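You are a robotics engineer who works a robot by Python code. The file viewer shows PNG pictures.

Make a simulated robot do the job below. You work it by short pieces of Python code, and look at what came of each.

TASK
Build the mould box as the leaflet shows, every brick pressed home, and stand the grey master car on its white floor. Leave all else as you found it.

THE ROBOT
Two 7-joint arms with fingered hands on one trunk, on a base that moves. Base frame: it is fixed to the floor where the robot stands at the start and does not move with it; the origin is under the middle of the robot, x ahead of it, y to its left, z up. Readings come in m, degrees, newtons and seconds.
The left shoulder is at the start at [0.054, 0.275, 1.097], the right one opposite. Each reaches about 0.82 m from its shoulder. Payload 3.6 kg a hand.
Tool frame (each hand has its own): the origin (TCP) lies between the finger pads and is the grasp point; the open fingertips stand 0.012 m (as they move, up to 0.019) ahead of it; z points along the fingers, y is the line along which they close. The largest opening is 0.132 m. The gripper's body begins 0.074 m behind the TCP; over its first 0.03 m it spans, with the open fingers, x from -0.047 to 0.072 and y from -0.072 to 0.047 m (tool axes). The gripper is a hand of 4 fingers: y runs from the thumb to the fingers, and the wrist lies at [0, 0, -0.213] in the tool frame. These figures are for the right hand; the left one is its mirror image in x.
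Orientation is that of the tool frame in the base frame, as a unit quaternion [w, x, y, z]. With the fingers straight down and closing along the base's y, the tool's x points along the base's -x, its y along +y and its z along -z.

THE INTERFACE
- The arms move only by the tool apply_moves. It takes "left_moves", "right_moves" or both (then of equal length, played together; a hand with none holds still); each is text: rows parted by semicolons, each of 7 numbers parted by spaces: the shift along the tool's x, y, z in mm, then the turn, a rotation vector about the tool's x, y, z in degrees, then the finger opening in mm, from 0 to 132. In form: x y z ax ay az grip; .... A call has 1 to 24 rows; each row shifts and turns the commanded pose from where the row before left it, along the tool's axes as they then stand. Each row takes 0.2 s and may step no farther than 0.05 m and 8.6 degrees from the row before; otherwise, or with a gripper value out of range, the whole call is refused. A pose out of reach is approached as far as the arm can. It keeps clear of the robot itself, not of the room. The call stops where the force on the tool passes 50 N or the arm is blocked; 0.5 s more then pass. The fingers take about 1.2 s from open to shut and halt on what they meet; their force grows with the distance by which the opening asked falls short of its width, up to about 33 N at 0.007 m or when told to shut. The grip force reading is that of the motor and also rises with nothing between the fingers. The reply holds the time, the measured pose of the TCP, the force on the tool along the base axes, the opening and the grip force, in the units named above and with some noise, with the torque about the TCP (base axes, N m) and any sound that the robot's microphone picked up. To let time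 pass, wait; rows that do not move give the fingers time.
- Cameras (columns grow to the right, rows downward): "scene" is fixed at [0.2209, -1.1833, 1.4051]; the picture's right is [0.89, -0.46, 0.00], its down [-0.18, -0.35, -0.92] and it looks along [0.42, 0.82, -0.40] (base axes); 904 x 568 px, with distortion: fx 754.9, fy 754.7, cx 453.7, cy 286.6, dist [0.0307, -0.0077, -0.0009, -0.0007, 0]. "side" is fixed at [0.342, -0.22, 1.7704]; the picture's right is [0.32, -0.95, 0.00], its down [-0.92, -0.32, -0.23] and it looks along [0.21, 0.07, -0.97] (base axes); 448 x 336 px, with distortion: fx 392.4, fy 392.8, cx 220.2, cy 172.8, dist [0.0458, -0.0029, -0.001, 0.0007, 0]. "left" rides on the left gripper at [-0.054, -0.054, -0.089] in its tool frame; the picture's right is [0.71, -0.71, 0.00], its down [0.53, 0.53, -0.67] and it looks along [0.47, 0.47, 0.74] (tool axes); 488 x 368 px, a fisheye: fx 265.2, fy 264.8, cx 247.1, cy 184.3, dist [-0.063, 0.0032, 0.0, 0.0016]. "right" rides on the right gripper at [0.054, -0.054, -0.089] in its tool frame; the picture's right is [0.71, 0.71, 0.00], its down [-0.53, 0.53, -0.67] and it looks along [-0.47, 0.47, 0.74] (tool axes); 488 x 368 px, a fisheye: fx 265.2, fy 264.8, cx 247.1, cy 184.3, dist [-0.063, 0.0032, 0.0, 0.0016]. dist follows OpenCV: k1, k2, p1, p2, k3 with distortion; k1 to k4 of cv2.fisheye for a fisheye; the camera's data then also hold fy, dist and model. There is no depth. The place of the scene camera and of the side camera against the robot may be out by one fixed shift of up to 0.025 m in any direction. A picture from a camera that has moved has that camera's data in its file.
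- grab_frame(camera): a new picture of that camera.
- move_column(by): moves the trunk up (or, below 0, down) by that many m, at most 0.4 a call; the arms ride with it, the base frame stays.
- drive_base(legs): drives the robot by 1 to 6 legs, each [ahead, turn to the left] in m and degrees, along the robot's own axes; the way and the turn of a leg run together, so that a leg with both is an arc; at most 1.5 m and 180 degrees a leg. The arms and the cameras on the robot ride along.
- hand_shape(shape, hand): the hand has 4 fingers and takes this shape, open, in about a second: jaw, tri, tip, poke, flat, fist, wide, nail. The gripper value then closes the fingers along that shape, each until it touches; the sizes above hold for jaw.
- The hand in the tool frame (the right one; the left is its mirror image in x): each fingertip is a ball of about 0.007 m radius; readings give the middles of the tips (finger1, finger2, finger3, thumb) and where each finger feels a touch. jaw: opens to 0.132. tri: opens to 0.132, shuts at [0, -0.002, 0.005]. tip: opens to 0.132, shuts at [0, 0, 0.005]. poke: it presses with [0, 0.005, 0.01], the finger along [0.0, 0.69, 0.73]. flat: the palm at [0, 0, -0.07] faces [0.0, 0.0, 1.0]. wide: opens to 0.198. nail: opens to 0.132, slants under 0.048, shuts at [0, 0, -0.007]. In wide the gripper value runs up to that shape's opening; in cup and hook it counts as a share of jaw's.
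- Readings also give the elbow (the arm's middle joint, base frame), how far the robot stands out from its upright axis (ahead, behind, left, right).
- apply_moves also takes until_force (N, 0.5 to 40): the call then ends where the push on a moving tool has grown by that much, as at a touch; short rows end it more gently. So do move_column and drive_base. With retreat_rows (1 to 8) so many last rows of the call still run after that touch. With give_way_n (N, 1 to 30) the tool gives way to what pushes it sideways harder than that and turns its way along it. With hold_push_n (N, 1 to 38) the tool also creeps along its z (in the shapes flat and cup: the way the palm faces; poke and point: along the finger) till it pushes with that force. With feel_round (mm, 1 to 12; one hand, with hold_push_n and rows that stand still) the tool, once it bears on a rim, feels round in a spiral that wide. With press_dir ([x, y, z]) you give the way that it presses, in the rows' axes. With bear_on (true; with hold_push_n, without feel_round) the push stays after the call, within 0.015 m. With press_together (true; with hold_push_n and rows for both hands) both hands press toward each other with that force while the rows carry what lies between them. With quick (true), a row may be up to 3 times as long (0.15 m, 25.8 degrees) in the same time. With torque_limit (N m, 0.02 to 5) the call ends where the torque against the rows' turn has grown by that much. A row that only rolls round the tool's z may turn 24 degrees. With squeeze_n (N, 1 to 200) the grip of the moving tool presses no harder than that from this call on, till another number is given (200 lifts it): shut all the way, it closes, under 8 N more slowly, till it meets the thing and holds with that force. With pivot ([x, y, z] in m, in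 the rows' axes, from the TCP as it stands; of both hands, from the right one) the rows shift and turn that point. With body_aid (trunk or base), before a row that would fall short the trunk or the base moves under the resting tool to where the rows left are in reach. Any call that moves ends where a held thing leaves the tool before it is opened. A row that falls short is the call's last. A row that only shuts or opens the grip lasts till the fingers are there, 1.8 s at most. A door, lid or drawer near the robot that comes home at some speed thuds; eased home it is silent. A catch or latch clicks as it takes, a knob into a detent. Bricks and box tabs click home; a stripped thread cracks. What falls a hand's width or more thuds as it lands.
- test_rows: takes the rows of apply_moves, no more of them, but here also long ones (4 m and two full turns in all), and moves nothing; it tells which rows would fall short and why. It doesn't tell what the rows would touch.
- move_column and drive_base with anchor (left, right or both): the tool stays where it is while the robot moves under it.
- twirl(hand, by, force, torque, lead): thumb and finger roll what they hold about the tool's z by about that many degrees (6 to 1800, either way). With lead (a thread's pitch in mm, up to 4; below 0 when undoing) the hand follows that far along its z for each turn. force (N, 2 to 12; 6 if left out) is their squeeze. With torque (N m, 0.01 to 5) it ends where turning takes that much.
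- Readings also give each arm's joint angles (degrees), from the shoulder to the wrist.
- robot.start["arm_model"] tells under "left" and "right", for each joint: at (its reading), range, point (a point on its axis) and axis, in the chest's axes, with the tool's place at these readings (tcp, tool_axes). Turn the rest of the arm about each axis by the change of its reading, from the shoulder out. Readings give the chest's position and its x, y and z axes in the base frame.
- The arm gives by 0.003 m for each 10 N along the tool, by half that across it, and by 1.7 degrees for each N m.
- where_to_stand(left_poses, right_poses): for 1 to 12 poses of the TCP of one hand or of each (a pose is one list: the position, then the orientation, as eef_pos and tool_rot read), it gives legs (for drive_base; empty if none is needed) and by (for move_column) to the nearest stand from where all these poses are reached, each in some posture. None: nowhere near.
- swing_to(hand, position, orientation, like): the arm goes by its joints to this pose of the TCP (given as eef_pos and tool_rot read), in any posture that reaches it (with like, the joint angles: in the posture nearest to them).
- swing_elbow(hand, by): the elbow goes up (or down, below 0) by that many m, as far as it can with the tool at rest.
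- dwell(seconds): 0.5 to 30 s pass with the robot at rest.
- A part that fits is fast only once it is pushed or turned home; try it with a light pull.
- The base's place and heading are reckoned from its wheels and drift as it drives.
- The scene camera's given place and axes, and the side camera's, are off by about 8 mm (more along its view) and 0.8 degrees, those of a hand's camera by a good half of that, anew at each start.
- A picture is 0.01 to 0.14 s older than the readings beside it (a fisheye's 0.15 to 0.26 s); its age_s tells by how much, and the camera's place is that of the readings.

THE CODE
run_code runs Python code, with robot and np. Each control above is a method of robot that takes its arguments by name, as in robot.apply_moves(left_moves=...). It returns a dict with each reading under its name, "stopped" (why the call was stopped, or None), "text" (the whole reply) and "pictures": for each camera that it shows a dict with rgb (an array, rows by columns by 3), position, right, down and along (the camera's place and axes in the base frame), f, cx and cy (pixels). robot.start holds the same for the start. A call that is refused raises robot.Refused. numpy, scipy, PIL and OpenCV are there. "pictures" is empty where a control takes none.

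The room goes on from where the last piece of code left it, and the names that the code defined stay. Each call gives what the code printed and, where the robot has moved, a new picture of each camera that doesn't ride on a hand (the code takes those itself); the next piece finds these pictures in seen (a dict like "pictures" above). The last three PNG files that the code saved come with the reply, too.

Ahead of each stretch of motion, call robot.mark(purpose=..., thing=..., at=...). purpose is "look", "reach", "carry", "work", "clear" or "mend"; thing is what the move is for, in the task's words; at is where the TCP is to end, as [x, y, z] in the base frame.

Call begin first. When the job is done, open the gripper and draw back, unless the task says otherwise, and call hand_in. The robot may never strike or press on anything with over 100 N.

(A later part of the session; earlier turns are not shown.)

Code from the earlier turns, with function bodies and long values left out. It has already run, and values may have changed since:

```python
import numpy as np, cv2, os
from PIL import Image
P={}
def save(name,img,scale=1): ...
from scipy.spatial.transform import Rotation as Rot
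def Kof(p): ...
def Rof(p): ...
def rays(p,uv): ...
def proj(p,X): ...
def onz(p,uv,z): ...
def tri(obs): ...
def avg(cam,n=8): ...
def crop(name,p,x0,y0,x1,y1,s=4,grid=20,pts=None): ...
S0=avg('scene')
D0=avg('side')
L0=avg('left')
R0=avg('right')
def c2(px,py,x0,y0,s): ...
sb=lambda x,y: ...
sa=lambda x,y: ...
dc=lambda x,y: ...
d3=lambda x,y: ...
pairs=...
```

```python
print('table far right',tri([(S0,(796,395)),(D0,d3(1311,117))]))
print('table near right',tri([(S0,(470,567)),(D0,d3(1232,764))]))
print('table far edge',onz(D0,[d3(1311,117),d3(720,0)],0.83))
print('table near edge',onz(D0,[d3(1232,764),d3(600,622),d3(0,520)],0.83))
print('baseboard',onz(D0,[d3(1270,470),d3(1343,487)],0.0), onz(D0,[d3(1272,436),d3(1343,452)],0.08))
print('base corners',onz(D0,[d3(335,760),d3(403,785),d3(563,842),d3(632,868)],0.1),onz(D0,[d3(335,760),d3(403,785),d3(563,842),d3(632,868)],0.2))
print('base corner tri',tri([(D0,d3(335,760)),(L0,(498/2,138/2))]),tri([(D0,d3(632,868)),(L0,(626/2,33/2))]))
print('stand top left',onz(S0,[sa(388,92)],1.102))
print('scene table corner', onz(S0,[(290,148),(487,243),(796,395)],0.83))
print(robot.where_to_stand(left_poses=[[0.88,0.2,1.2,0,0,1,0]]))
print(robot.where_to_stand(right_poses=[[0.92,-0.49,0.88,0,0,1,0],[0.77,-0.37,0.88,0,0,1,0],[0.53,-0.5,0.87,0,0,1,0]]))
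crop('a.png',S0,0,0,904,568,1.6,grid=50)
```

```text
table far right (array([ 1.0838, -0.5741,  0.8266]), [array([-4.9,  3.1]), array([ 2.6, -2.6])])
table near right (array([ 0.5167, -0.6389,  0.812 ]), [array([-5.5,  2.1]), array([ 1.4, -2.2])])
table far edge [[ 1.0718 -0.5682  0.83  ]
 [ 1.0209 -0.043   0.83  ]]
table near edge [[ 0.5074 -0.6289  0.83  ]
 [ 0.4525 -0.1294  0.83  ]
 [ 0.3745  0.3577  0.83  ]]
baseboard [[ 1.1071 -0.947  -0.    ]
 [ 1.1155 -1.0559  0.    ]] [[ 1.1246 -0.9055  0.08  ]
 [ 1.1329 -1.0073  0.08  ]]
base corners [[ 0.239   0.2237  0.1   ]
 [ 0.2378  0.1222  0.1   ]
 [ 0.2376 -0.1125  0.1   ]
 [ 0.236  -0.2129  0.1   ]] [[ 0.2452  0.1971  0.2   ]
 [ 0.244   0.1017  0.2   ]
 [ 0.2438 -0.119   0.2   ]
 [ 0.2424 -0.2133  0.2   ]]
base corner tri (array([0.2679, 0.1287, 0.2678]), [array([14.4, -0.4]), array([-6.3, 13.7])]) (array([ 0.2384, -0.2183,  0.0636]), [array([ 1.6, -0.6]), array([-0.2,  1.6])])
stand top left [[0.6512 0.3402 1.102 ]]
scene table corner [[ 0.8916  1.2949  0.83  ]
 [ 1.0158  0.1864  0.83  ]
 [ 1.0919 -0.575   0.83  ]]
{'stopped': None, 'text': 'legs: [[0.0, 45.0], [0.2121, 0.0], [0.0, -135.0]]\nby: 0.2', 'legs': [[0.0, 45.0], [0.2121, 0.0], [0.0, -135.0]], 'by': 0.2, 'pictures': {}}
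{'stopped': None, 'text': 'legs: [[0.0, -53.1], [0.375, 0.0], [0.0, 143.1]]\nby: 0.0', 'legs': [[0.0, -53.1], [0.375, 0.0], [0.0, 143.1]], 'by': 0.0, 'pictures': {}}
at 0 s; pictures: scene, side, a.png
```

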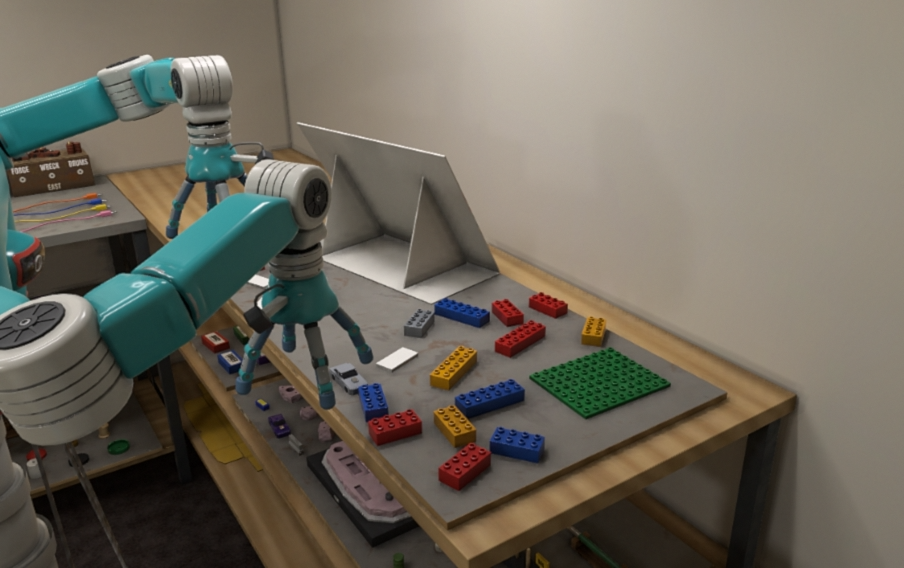

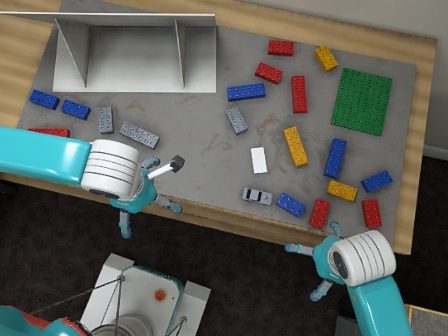

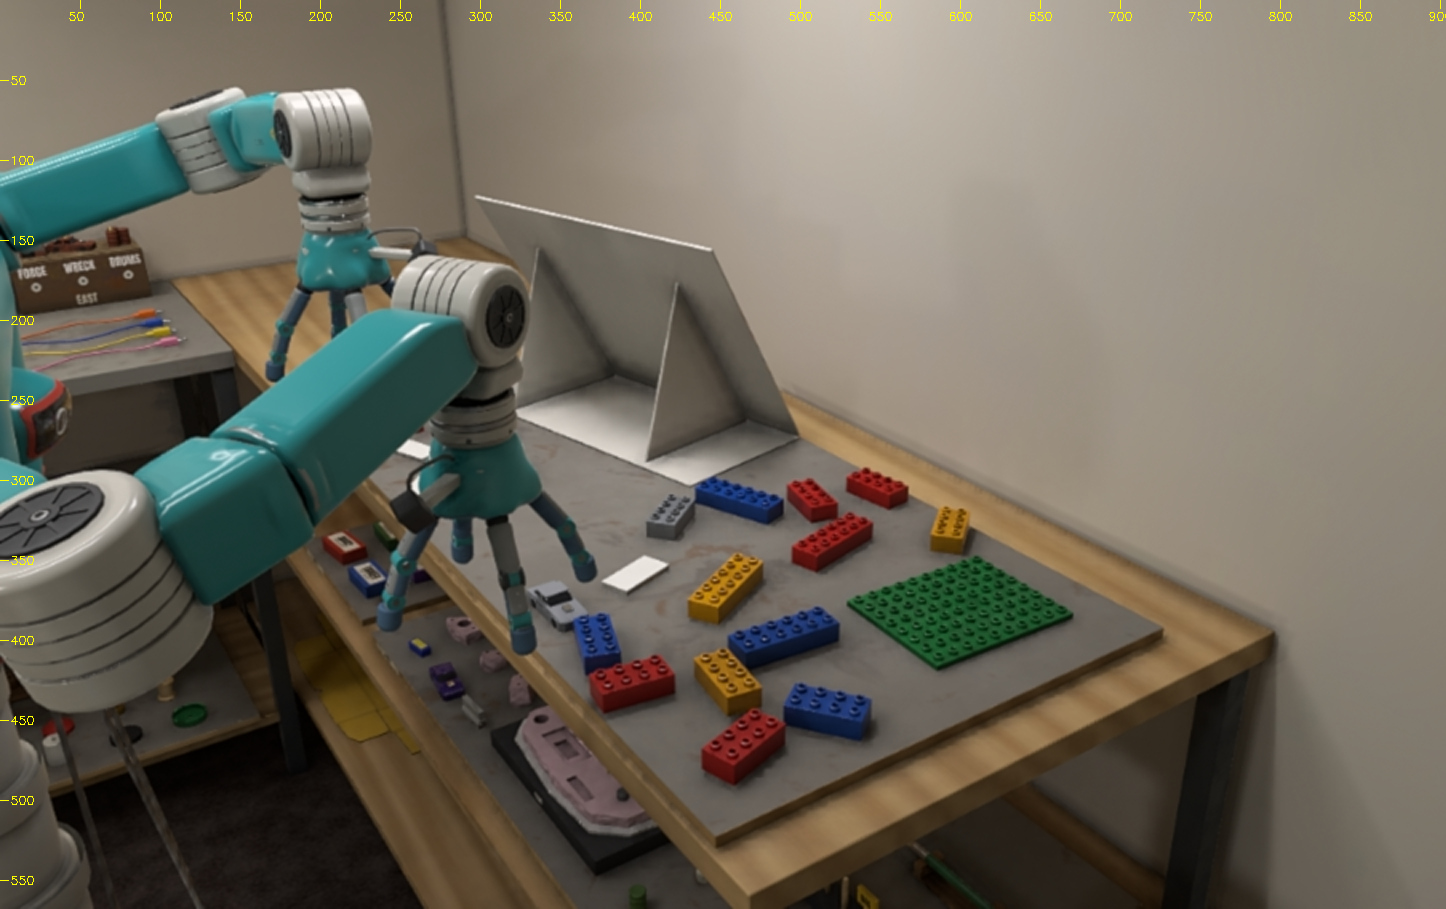

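```python
from scipy.spatial.transform import Slerp
from scipy.optimize import least_squares
ST=dict(robot.start)
def q2R(q): return Rot.from_quat([q[1],q[2],q[3],q[0]])
def R2q(R):
    q=R.as_quat(); return [float(q[3]),float(q[0]),float(q[1]),float(q[2])]
DOWN=q2R([0,0,1,0])
def Rz(a): return Rot.from_euler('z',a,degrees=True)
def Rd(yaw): return Rz(yaw)*DOWN
CMD={h:[np.array(ST[h+'_eef_pos']),q2R(ST[h+'_tool_rot']),132.] for h in ('left','right')}
def rowstr(rows): return '; '.join(' '.join('%.3f'%v for v in r) for r in rows)
def torows(start,poses):
    p,R=start[0],start[1]; rows=[]
    for (p2,R2,g) in poses:
        rows.append(list(R.inv().apply(np.array(p2)-p)*1000)+list((R.inv()*R2).as_rotvec(degrees=True))+[g]); p,R=np.array(p2),R2
    return rows
def test(h,poses):
    return robot.test_rows(**{h+'_moves':rowstr(torows(CMD[h],poses))})['text']
for x in (0.6,0.65,0.7,0.75,0.8,0.85):
    print(x,test('right',[([x,-0.3,0.87],DOWN,132)]))
```

```text
0.6 every row is in reach
right fingertips at the last pose, as now bent (base frame): [[0.527, -0.3, 0.866], [0.599, -0.228, 0.866], [0.671, -0.3, 0.866], [0.599, -0.373, 0.866]]
0.65 every row is in reach
right fingertips at the last pose, as now bent (base frame): [[0.577, -0.3, 0.866], [0.649, -0.228, 0.866], [0.721, -0.3, 0.866], [0.649, -0.373, 0.866]]
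0.7 right hand would fall short: row 1 (row 1: the arm is stretched; short by 0.05 m and 0.0 degrees; no clear posture reaches the last pose from here; it does with the base 0.1 m ahead and 0.0 to the left; it does with the tool turned by [0.0, -30.0, 0.0] degrees about the base axes; with body_aid the robot looks for a place from which the rows are in reach)
right fingertips at the last pose, as now bent (base frame): [[0.627, -0.3, 0.866], [0.699, -0.228, 0.866], [0.771, -0.3, 0.866], [0.699, -0.373, 0.866]]
0.75 right hand would fall short: row 1 (row 1: the arm is stretched; short by 0.105 m and 0.0 degrees; no clear posture reaches the last pose from here; it does with the base 0.2 m ahead and 0.0 to the left; with body_aid the robot looks for a place from which the rows are in reach)
right fingertips at the last pose, as now bent (base frame): [[0.677, -0.3, 0.866], [0.749, -0.228, 0.866], [0.821, -0.3, 0.866], [0.749, -0.373, 0.866]]
0.8 right hand would fall short: row 1 (row 1: the arm is stretched; short by 0.157 m and 0.0 degrees; no clear posture reaches the last pose from here; it does with the base 0.2 m ahead and 0.0 to the left; with body_aid the robot looks for a place from which the rows are in reach)
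right fingertips at the last pose, as now bent (base frame): [[0.727, -0.3, 0.866], [0.799, -0.228, 0.866], [0.871, -0.3, 0.866], [0.799, -0.373, 0.866]]
0.85 right hand would fall short: row 1 (row 1: the arm is stretched; short by 0.209 m and 0.0 degrees; no clear posture reaches the last pose from here; it does with the base 0.3 m ahead and 0.0 to the left; with body_aid the robot looks for a place from which the rows are in reach)
right fingertips at the last pose, as now bent (base frame): [[0.777, -0.3, 0.866], [0.849, -0.228, 0.866], [0.921, -0.3, 0.866], [0.849, -0.373, 0.866]]
at 0 s; pictures: scene, side
```

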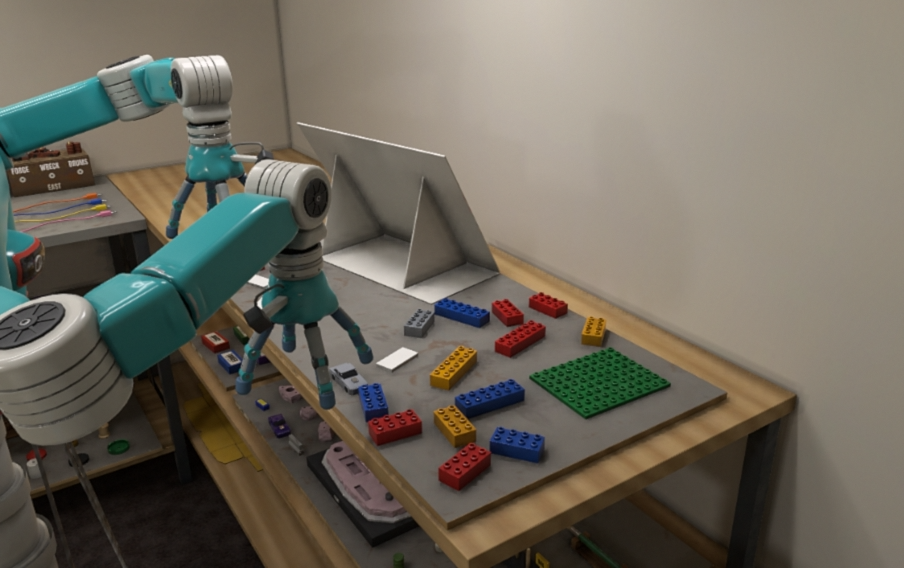

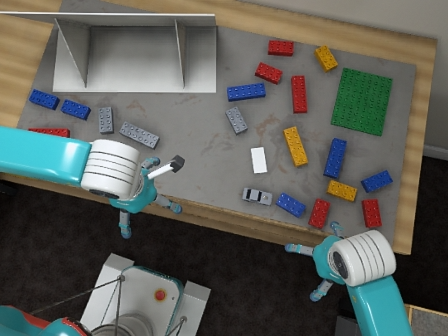

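```python
AM=robot.start['arm_model']
def fk(h,q):
    m=AM[h]; R=np.eye(3); t=np.zeros(3); pts=[]; axs=[]
    for i in range(7):
        a=np.array(m['axis'][i]); a=a/np.linalg.norm(a); p=np.array(m['point'][i])
        pts.append(R@p+t); axs.append(R@a)
        Ri=Rot.from_rotvec(a*np.radians(q[i]-m['at'][i])).as_matrix()
        t=R@(p-Ri@p)+t; R=R@Ri
    return R@np.array(m['tcp'])+t, R@np.array(m['tool_axes']).T, np.array(pts), np.array(axs)
CH0=np.array(robot.start['chest axes']).T
def chest(base,dz=0):
    Rb=Rz(base[2]).as_matrix()
    return np.array([base[0],base[1],0])+Rb@np.array([0.0146,0.0008,1.0722+dz]), Rb@CH0
def ik(h,ch,p,R,q0,iters=60):
    cp,cR=ch; pt=cR.T@(np.array(p)-cp); Rt=cR.T@R.as_matrix()
    rg=np.array(AM[h]['range']); q=np.array(q0,float)
    for _ in range(iters):
        tp,tR,pts,axs=fk(h,q)
        e=np.r_[pt-tp,0.3*Rot.from_matrix(Rt@tR.T).as_rotvec()]
        if np.linalg.norm(e)<2e-4: break
        J=np.vstack([np.cross(axs,tp-pts).T,0.3*axs.T])
        w=np.ones(7)
        for k in range(2):
            dq=w*((J*w).T@np.linalg.solve((J*w)@(J*w).T+1e-3*np.eye(6),e))
            lim=((q<=rg[:,0]+3.01)&(dq<0))|((q>=rg[:,1]-3.01)&(dq>0))
            if not lim.any(): break
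            w[lim]=0
        dq=np.degrees(dq); dq*=min(1,15/max(np.abs(dq).max(),1e-9))
        q=np.clip(q+dq,rg[:,0]+3,rg[:,1]-3)
    return q,np.linalg.norm(e),(cR@pts.T).T+cp
print(fk('right',AM['right']['at'])[0])
TA=6.5; TR=Rz(TA)
def uv(p): return TR.inv().apply(np.r_[p[:2],0])[:2]
def xy(u,v): return TR.apply([u,v,0])[:2]
items={'plate':(362,101,.843),'r4a':(280,46.5,.86),'r4b':(268,71.5,.86),'r6a':(299,92.5,.86),'r4c':(319,212,.86),'r4d':(372,213,.86),'r6b':(47,134,.86),'b6a':(246,90,.86),'b6b':(335,157,.86),'b4a':(291,204,.86),'b4b':(377,180,.86),'b4c':(42,97,.86),'b4d':(73,107,.86),'car':(257,196,.855),'t1':(258,159.5,.843)}
for k,(a,b,z) in items.items():
    p=onz(D0,[(a,b)],z)[0]; print(k,p,uv(p))
print('tiles',onz(R0,[(1150/3,830/3),(1165/3,869/3)],.843),onz(L0,[(142,88)],.843))
print('floor things',onz(D0,[d3(1005,950),d3(1020,900),d3(1222,912),d3(1343,935)],0.),onz(D0,[d3(1005,950),d3(1222,912),d3(1343,935)],0.3),onz(D0,[d3(1005,950),d3(1222,912),d3(1343,935)],0.75))
print(onz(L0,[(430,2),(440,17),(470,28),(465,140)],0.),onz(L0,[(430,2),(440,17),(470,28)],0.4))
print('left shelf',onz(L0,[(295,237),(145,156)],0.2),onz(S0,[(150,222),(0,250)],0.8))
crop('a.png',D0,280,230,448,336,7)
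crop('b.png',L0,244,0,488,244,4)
```

```text
[ 0.4178 -0.4186 -0.0977]
plate [ 0.8355 -0.4275  0.843 ] [ 0.7817 -0.5194]
r4a [ 0.9042 -0.1891  0.86  ] [ 0.8769 -0.2903]
r4b [ 0.8284 -0.1809  0.86  ] [ 0.8026 -0.2736]
r6a [ 0.799  -0.2709  0.86  ] [ 0.7631 -0.3596]
r4c [ 0.5275 -0.3987  0.86  ] [ 0.479  -0.4559]
r4d [ 0.5649 -0.5141  0.86  ] [ 0.503  -0.5748]
r6b [0.4971 0.2754 0.86  ] [0.5251 0.2173]
b6a [ 0.7631 -0.144   0.86  ] [ 0.7419 -0.2295]
b6b [ 0.6672 -0.3991  0.86  ] [ 0.6177 -0.472 ]
b4a [ 0.5245 -0.3322  0.86  ] [ 0.4835 -0.3894]
b4b [ 0.6445 -0.5064  0.86  ] [ 0.583  -0.5761]
b4c [0.5806 0.3262 0.86  ] [0.6138 0.2583]
b4d [0.5814 0.2445 0.86  ] [0.6054 0.1771]
car [ 0.5177 -0.2517  0.855 ] [ 0.4859 -0.3087]
t1 [ 0.6068 -0.227   0.843 ] [ 0.5772 -0.2943]
tiles [[ 0.4782 -0.0101  0.843 ]
 [ 0.4947  0.0754  0.843 ]] [[0.4859 0.0523 0.843 ]]
floor things [[ 0.2975 -0.7462  0.    ]
 [ 0.3694 -0.7493  0.    ]
 [ 0.4479 -1.0199  0.    ]
 [ 0.4737 -1.1829 -0.    ]] [[ 0.3051 -0.6571  0.3   ]
 [ 0.4299 -0.8844  0.3   ]
 [ 0.4514 -1.0197  0.3   ]] [[ 0.3164 -0.5233  0.75  ]
 [ 0.403  -0.681   0.75  ]
 [ 0.4179 -0.775   0.75  ]]
[[-0.0233 -0.8129  0.    ]
 [-0.1196 -0.8275  0.    ]
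 [-0.2775 -1.0238  0.    ]
 [-0.9716 -0.692   0.    ]] [[ 0.156  -0.5515  0.4   ]
 [ 0.0946 -0.5608  0.4   ]
 [-0.0059 -0.6858  0.4   ]]
left shelf [[-0.5892  0.5737  0.2   ]
 [ 0.3357  0.68    0.2   ]] [[0.3811 0.7799 0.8   ]
 [0.0568 0.7202 0.8   ]]
at 0 s; pictures: a.png, b.png
```

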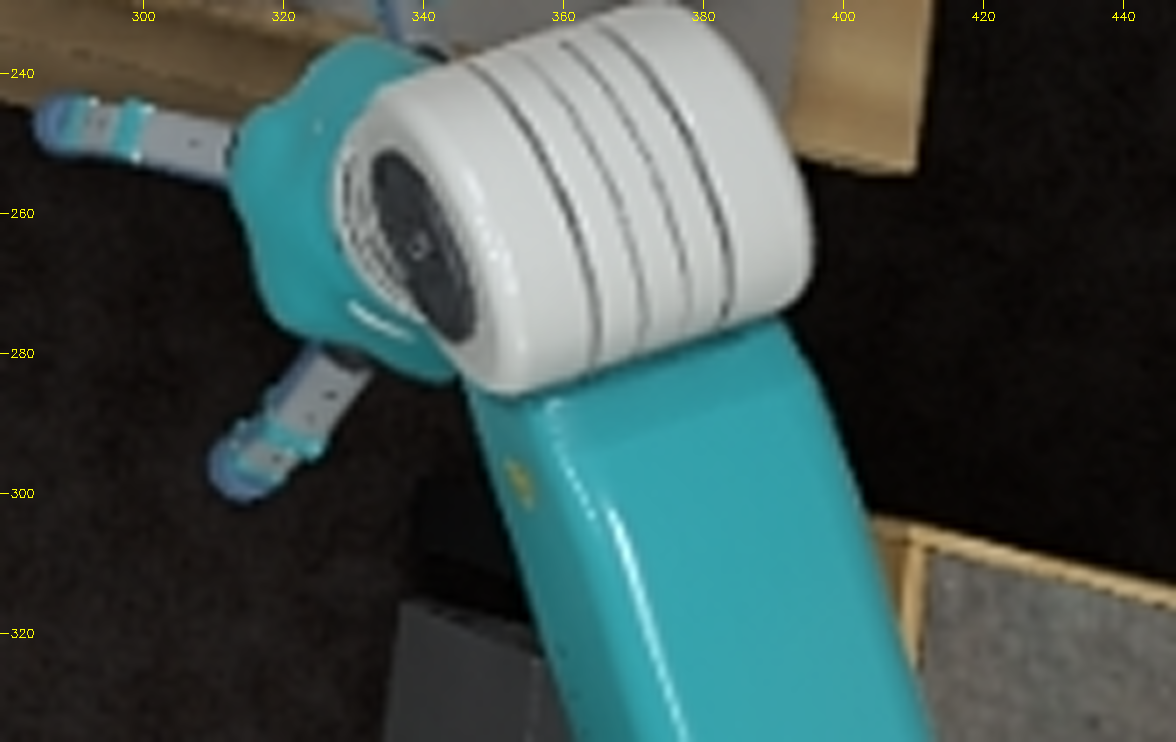

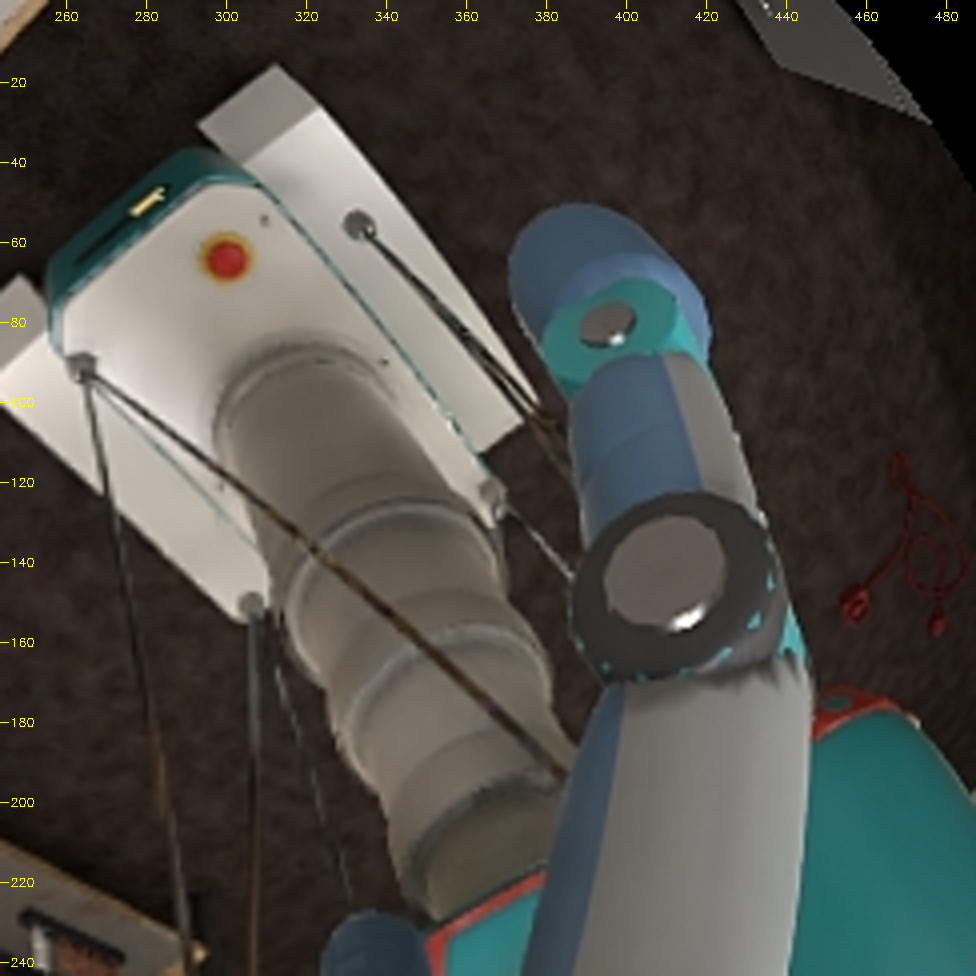

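```python
rng=np.random.default_rng(0)
def ikall(h,ch,p,R,n=12):
    rg=np.array(AM[h]['range']); out=[]
    for i in range(n):
        q0=np.array(AM[h]['at']) if i==0 else np.array([60,60,-40,70,-80,95,0])+rng.normal(0,[50,35,40,25,20,10,90])
        q,e,pts=ik(h,ch,p,R,np.clip(q0,rg[:,0]+3,rg[:,1]-3))
        if e<1e-3: out.append((q,pts))
    return out
tg={'plate far-r':(0.85,-0.57),'plate far-l':(0.85,-0.47),'plate near-r':(0.72,-0.57),'r4a':(0.877,-0.29),'r4c':(0.479,-0.456),'car':(0.486,-0.309),'r6b':(0.525,0.217),'b4c':(0.614,0.258),'t2':(0.487,0.0)}
for h,hd,vs in (('left',-83.5,(-0.2,-0.05)),('right',96.5,(-0.3,-0.4))):
  for v in vs:
    b=[*xy(0.16,v),hd]; ch=chest(b,0.05); print(h,b)
    for k,(u_,v_) in tg.items():
        best=None
        for yaw in (0,180):
            s=ikall(h,ch,[*xy(u_,v_),0.86],Rd(yaw),n=4)
            if s: best=s[0]; break
        print('  ',k,None if best is None else (np.round(best[0]),np.round(best[1][3],2)))
```

```text
left [np.float64(0.18161213966183534), np.float64(-0.18060185693245243), -83.5]
   plate far-r (array([ 60.,  98., -85.,  71., -67.,  66., -25.]), array([ 0.77, -0.24,  1.18]))
   plate far-l (array([ 60., 114., -95.,  89., -64.,  56., -27.]), array([ 0.76, -0.16,  1.23]))
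   plate near-r (array([ 63., 102., -82., 101., -79.,  63.,   5.]), array([ 0.77, -0.22,  1.2 ]))
   r4a (array([  62.,  133., -117.,   97.,  -56.,   45.,  -51.]), array([ 0.72, -0.07,  1.26]))
   r4c None
   car None
   r6b (array([ -63.,  -20.,  108.,   96., -118.,  109., -132.]), array([0.31, 0.07, 0.99]))
   b4c (array([ -49.,   62., -135.,   75.,  -77.,  -92.,  -25.]), array([0.68, 0.05, 1.07]))
   t2 None
left [np.float64(0.16463165759664933), np.float64(-0.0315660785809643), -83.5]
   plate far-r None
   plate far-l (array([ 62.,  88., -81.,  58., -70.,  72., -26.]), array([ 0.75, -0.13,  1.15]))
   plate near-r (array([ 70.,  74., -78.,  61., -80.,  76.,  -6.]), array([ 0.72, -0.21,  1.14]))
   r4a (array([  61.,  116., -100.,   86.,  -60.,   54.,  -35.]), array([ 0.74, -0.01,  1.23]))
   r4c (array([ 75.,  77., -82., 118., -93.,  73.,  51.]), array([ 0.72, -0.2 ,  1.16]))
   car None
   r6b (array([ -29.,   81., -140.,  130.,  -81.,  -87.,  -60.]), array([0.73, 0.11, 1.09]))
   b4c (array([135., 128.,  64., 106.,  92.,  72., 143.]), array([0.72, 0.09, 1.16]))
   t2 None
right [np.float64(0.19293246103862602), np.float64(-0.27995904250011117), 96.5]
   plate far-r (array([ -13.,   97., -144.,   76., -102.,  -73., -159.]), array([ 0.78, -0.22,  1.15]))
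   plate far-l (array([   2.,  118., -131.,   92., -127.,  -48., -147.]), array([ 0.75, -0.19,  1.25]))
   plate near-r (array([ -62.,    4.,   89.,  107., -114.,  108.,  101.]), array([ 0.5 , -0.51,  1.  ]))
   r4a (array([  44.,  135., -118.,   97.,  -31.,   36.,  115.]), array([ 0.73, -0.26,  1.29]))
   r4c None
   car None
   r6b (array([  72.,   67.,  -73.,   87.,  -90.,   79., -138.]), array([0.66, 0.04, 1.13]))
   b4c (array([  90.,   64., -109.,   65.,  -65.,   66., -163.]), array([0.64, 0.06, 1.18]))
   t2 (array([  44.,   85.,  -51.,  140., -100.,   81., -108.]), array([ 0.75, -0.06,  1.12]))
right [np.float64(0.2042527824154167), np.float64(-0.37931622806776993), 96.5]
   plate far-r (array([ -59.,   29.,   77.,   93., -111.,  102.,  117.]), array([ 0.64, -0.58,  1.03]))
   plate far-l (array([  54.,  144., -133.,  100.,  -35.,   35.,  108.]), array([ 0.72, -0.41,  1.3 ]))
   plate near-r (array([ -62.,    7.,   80.,  122., -111.,  107.,  122.]), array([ 0.53, -0.61,  1.  ]))
   r4a (array([ 28., 128., -93.,  96., -35.,  38., 131.]), array([ 0.75, -0.31,  1.29]))
   r4c None
   car None
   r6b (array([  75.,   45.,  -64.,   47.,  -97.,   86., -158.]), array([ 0.58, -0.  ,  1.1 ]))
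   b4c None
   t2 (array([  75.,   79.,  -82.,  119.,  -92.,   72., -117.]), array([ 0.71, -0.1 ,  1.16]))
at 0 s; pictures: none, as the robot has not moved
```

```python
def line_u(p,uvs,z): return np.array([uv(x) for x in onz(p,uvs,z)])
def drawlines(name,p,lines,s=3):
    im=cv2.resize(np.clip(p['rgb']*1.3,0,255).astype(np.uint8),None,fx=s,fy=s,interpolation=cv2.INTER_CUBIC)
    for (u_,z_,col) in lines:
        X=np.array([[*xy(u_,v_),z_] for v_ in np.arange(-0.66,0.7,0.02)])
        ok=((X-p['position'])@p['along'])>0.03
        for a,b in proj(p,X[ok]):
            if abs(a)<2000 and abs(b)<2000: cv2.circle(im,(int((a+.5)*s),int((b+.5)*s)),2,col,-1)
    Image.fromarray(im).save(name)
# right-hand camera: near corner of the table top, and of the shelves
print('corner top',tri([(R0,(161/3,76/3)),(D0,d3(1232,764))]))
print('mat corner',tri([(R0,(180/3,158/3)),(S0,sb(383,762))]))
print('tile corners',[tri([(R0,a),(D0,b)]) for a,b in (((765/3,726/3),dc(265,920)),((706/3,721/3),dc(343,911)),((669/3,790/3),dc(322,761)),((722/3,795/3),dc(244,769)))])
print('left cam edge',line_u(L0,[(254,1),(183,80),(146,140),(127,178)],0.83))
print('right cam edge',line_u(R0,[(54,26),(130,68),(240,135),(326,200)],0.81))
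L=[(0.435,0.83,(255,0,0)),(0.435,0.55,(0,255,0)),(0.435,0.3,(0,255,255)),(0.435,0.1,(255,255,0))]
drawlines('a.png',R0,L);drawlines('b.png',D0,L);drawlines('c.png',S0,L,1.5)
```

```text
corner top (array([ 0.5203, -0.6484,  0.7708]), [array([-2.4, -3.4]), array([-2.3, -1.8])])
mat corner (array([ 0.5189, -0.5844,  0.8247]), [array([-3.4,  5.4]), array([-3.9,  4. ])])
tile corners [(array([ 0.5875, -0.2312,  0.8016]), [array([ 4.2, -1.2]), array([ 2. , -1.6])]), (array([ 0.5993, -0.2609,  0.8081]), [array([ 3.9, -1. ]), array([ 1.9, -1.3])]), (array([ 0.6579, -0.2332,  0.8114]), [array([ 3.7, -0.8]), array([ 2.1, -1.2])]), (array([ 0.6466, -0.2031,  0.806 ]), [array([ 4.1, -1. ]), array([ 2.3, -1.5])])]
left cam edge [[ 0.4483 -0.1462]
 [ 0.454  -0.0309]
 [ 0.4527  0.0659]
 [ 0.4502  0.1451]]
right cam edge [[ 0.4273 -0.6684]
 [ 0.428  -0.5603]
 [ 0.4269 -0.4322]
 [ 0.4332 -0.2922]]
at 0 s; pictures: a.png, b.png, c.png
```

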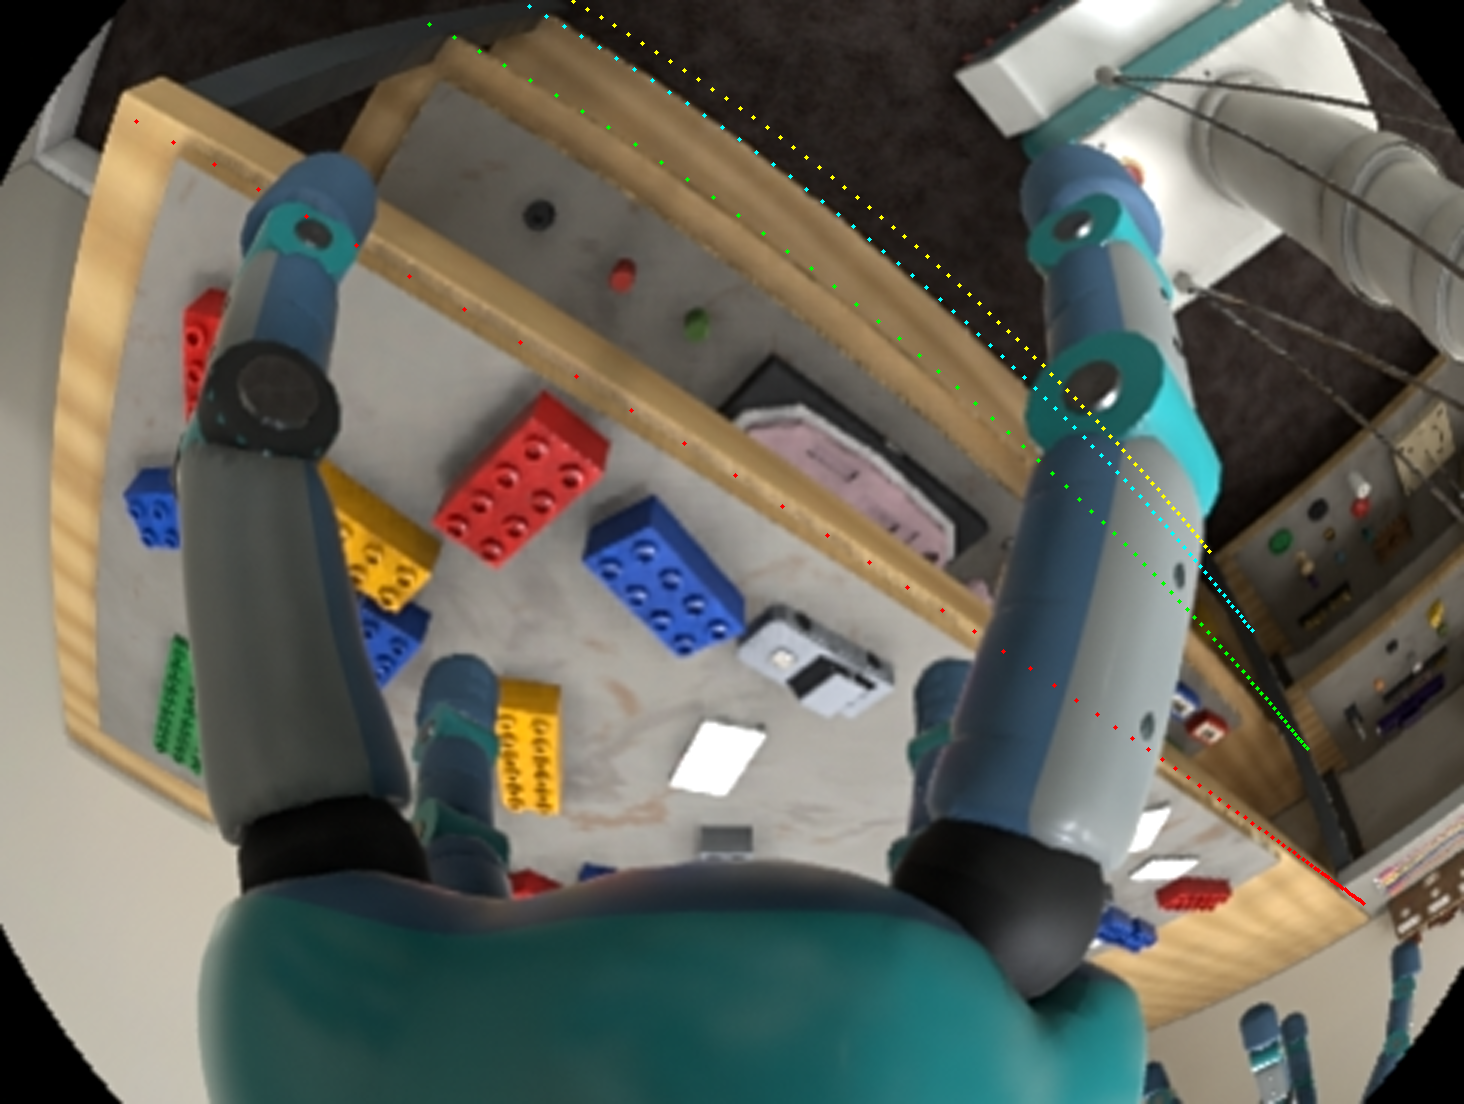

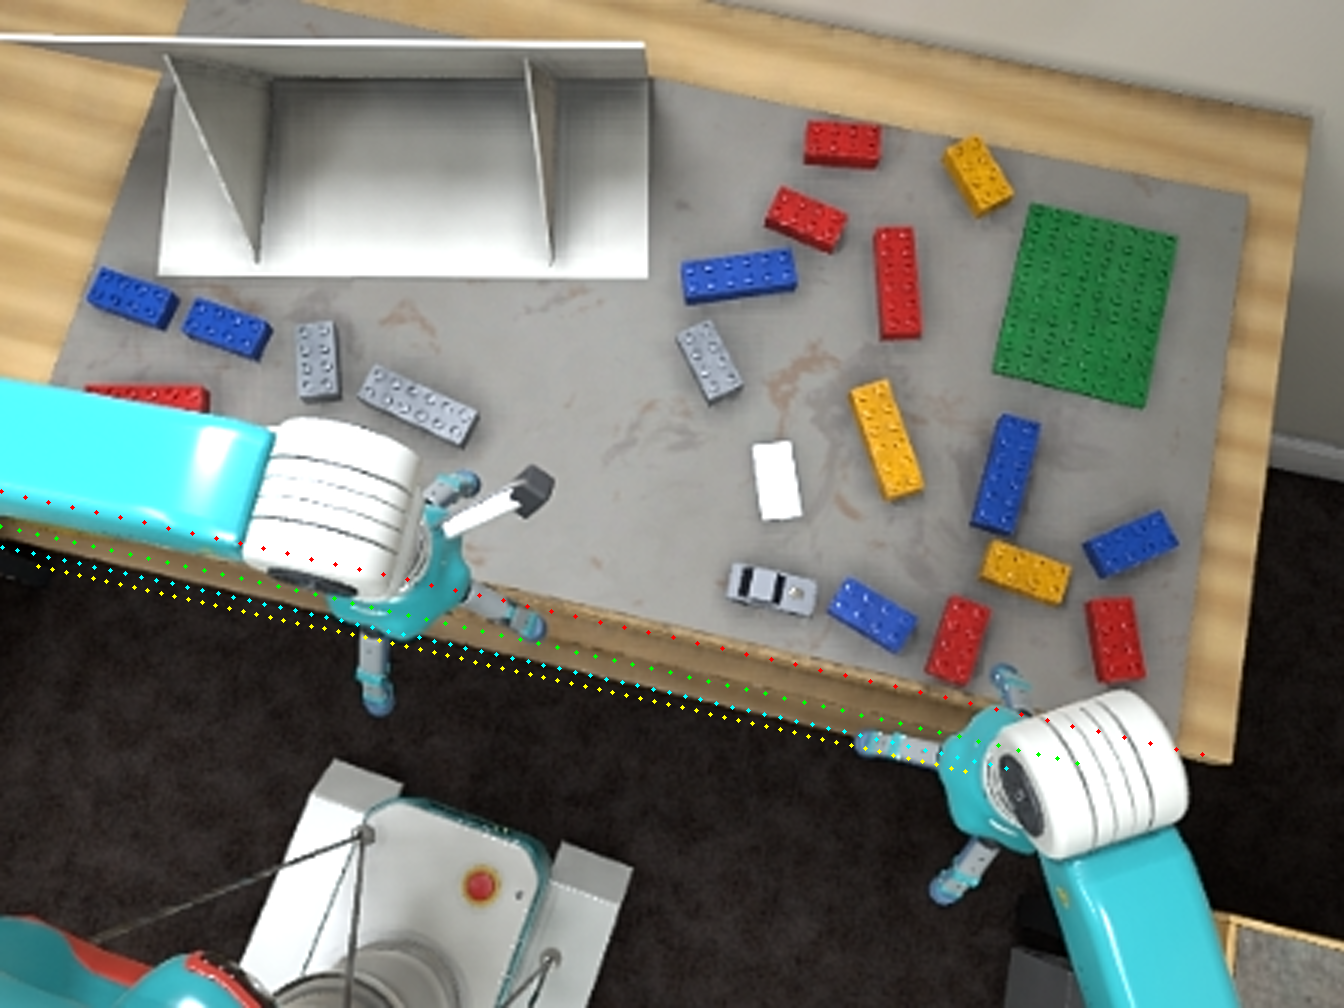

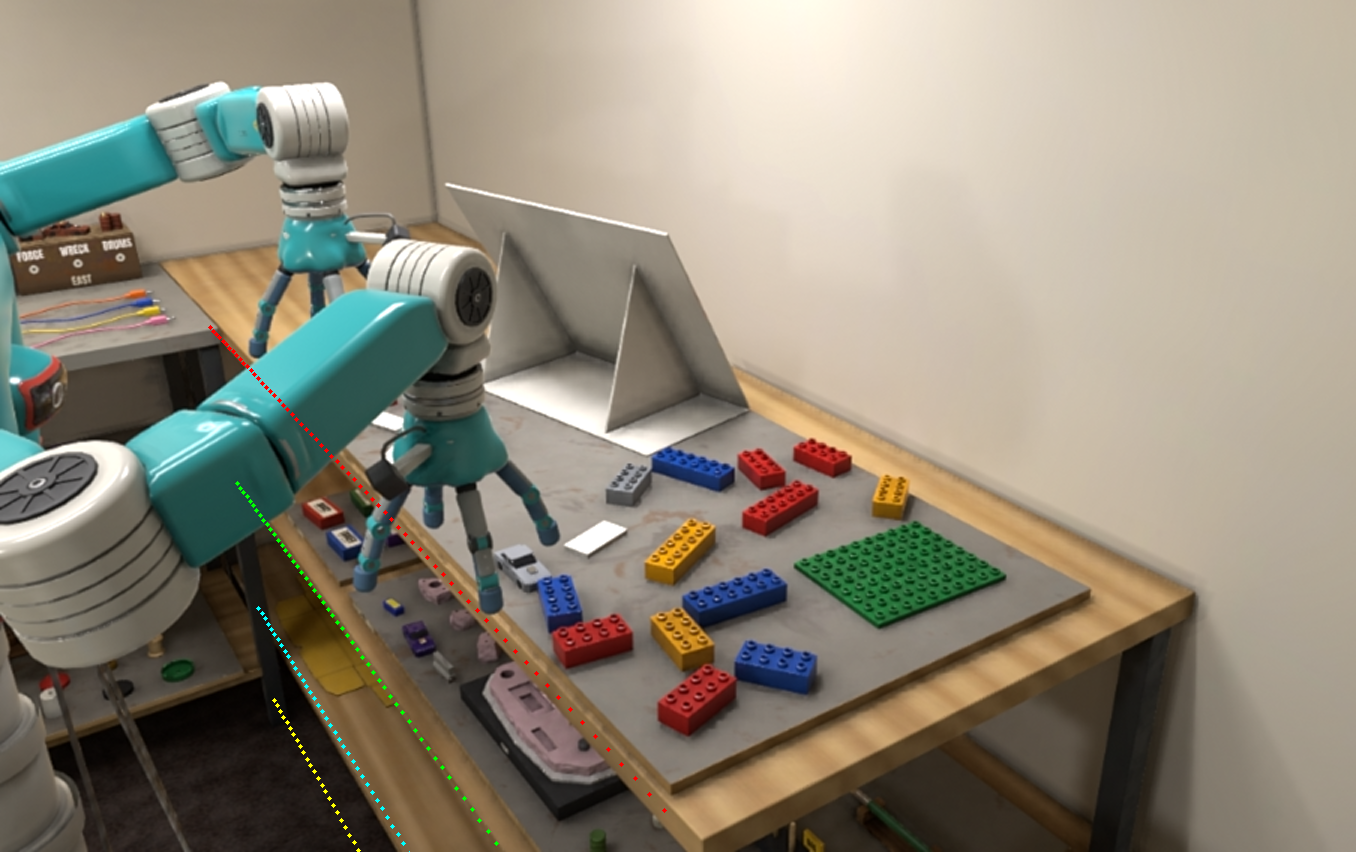

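```python
PIT=0.016
def grid(nl,nw): return np.array([[(i-(nl-1)/2)*PIT,(j-(nw-1)/2)*PIT,0] for i in range(nl) for j in range(nw)])
def fitgrid(p,uvs,nl,x0):
    best=None
    for sgn in (1,-1):
      for a0 in (0,90,180,270):
        G=grid(nl,2)*[1,sgn,1]
        f=lambda x:(proj(p,Rz(x[3]).apply(G)+x[:3])-uvs).ravel()
        r=least_squares(f,[*x0,a0],x_scale=[.001,.001,.001,1])
        if best is None or r.cost<best.cost: best=r
    return best.x,np.sqrt(2*best.cost/uvs.size)
a=np.array([(536,447),(571,478),(507,477),(543,501),(481,502),(515,527),(457,527),(492,550)])/3-.5
print('r4c',fitgrid(R0,a,4,[.53,-.4,.85]))
a=np.array([(646,551),(611,568),(671,579),(637,595),(694,604),(660,620),(719,628),(684,644)])/3-.5
print('b4a',fitgrid(R0,a,4,[.52,-.33,.85]))
a=np.array([(484,129),(526,165),(446,181),(488,218),(410,232),(452,270),(377,282),(418,318),(348,330),(387,366),(321,376),(358,413)])/5-.5
print('g6',fitgrid(L0,a,6,[.57,.07,.85]), onz(D0,[(139.5,135)],.86))
def tips(h,r=robot.start): return q2R(r[h+'_tool_rot']).apply(r[h+'_fingertips'])+r[h+'_eef_pos']
T=np.vstack([tips('left'),tips('right')])
crop('a.png',S0,150,180,400,430,5,pts=proj(S0,T))
crop('b.png',D0,100,140,360,320,5,pts=proj(D0,T))
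crop('c.png',R0,0,0,488,368,2,grid=40,pts=proj(R0,T))
print(T)
```

```text
r4c (array([  0.5437,  -0.4133,   0.8257, 357.7691]), np.float64(0.29148463815152137))
b4a (array([ 0.543 , -0.3424,  0.8232, 76.3971]), np.float64(0.2233567706112883))
g6 (array([ 0.5767,  0.0668,  0.8375, 83.7357]), np.float64(0.15045368054749889)) [[0.5673 0.0644 0.86  ]]
[[ 0.4896 -0.0398  1.0087]
 [ 0.4168  0.0328  1.0086]
 [ 0.344  -0.0398  1.0088]
 [ 0.4164 -0.1119  1.0081]
 [ 0.3537 -0.4187  0.9422]
 [ 0.4248 -0.3468  0.9421]
 [ 0.4975 -0.4181  0.942 ]
 [ 0.426  -0.4912  0.9418]]
at 0 s; pictures: a.png, b.png, c.png
```

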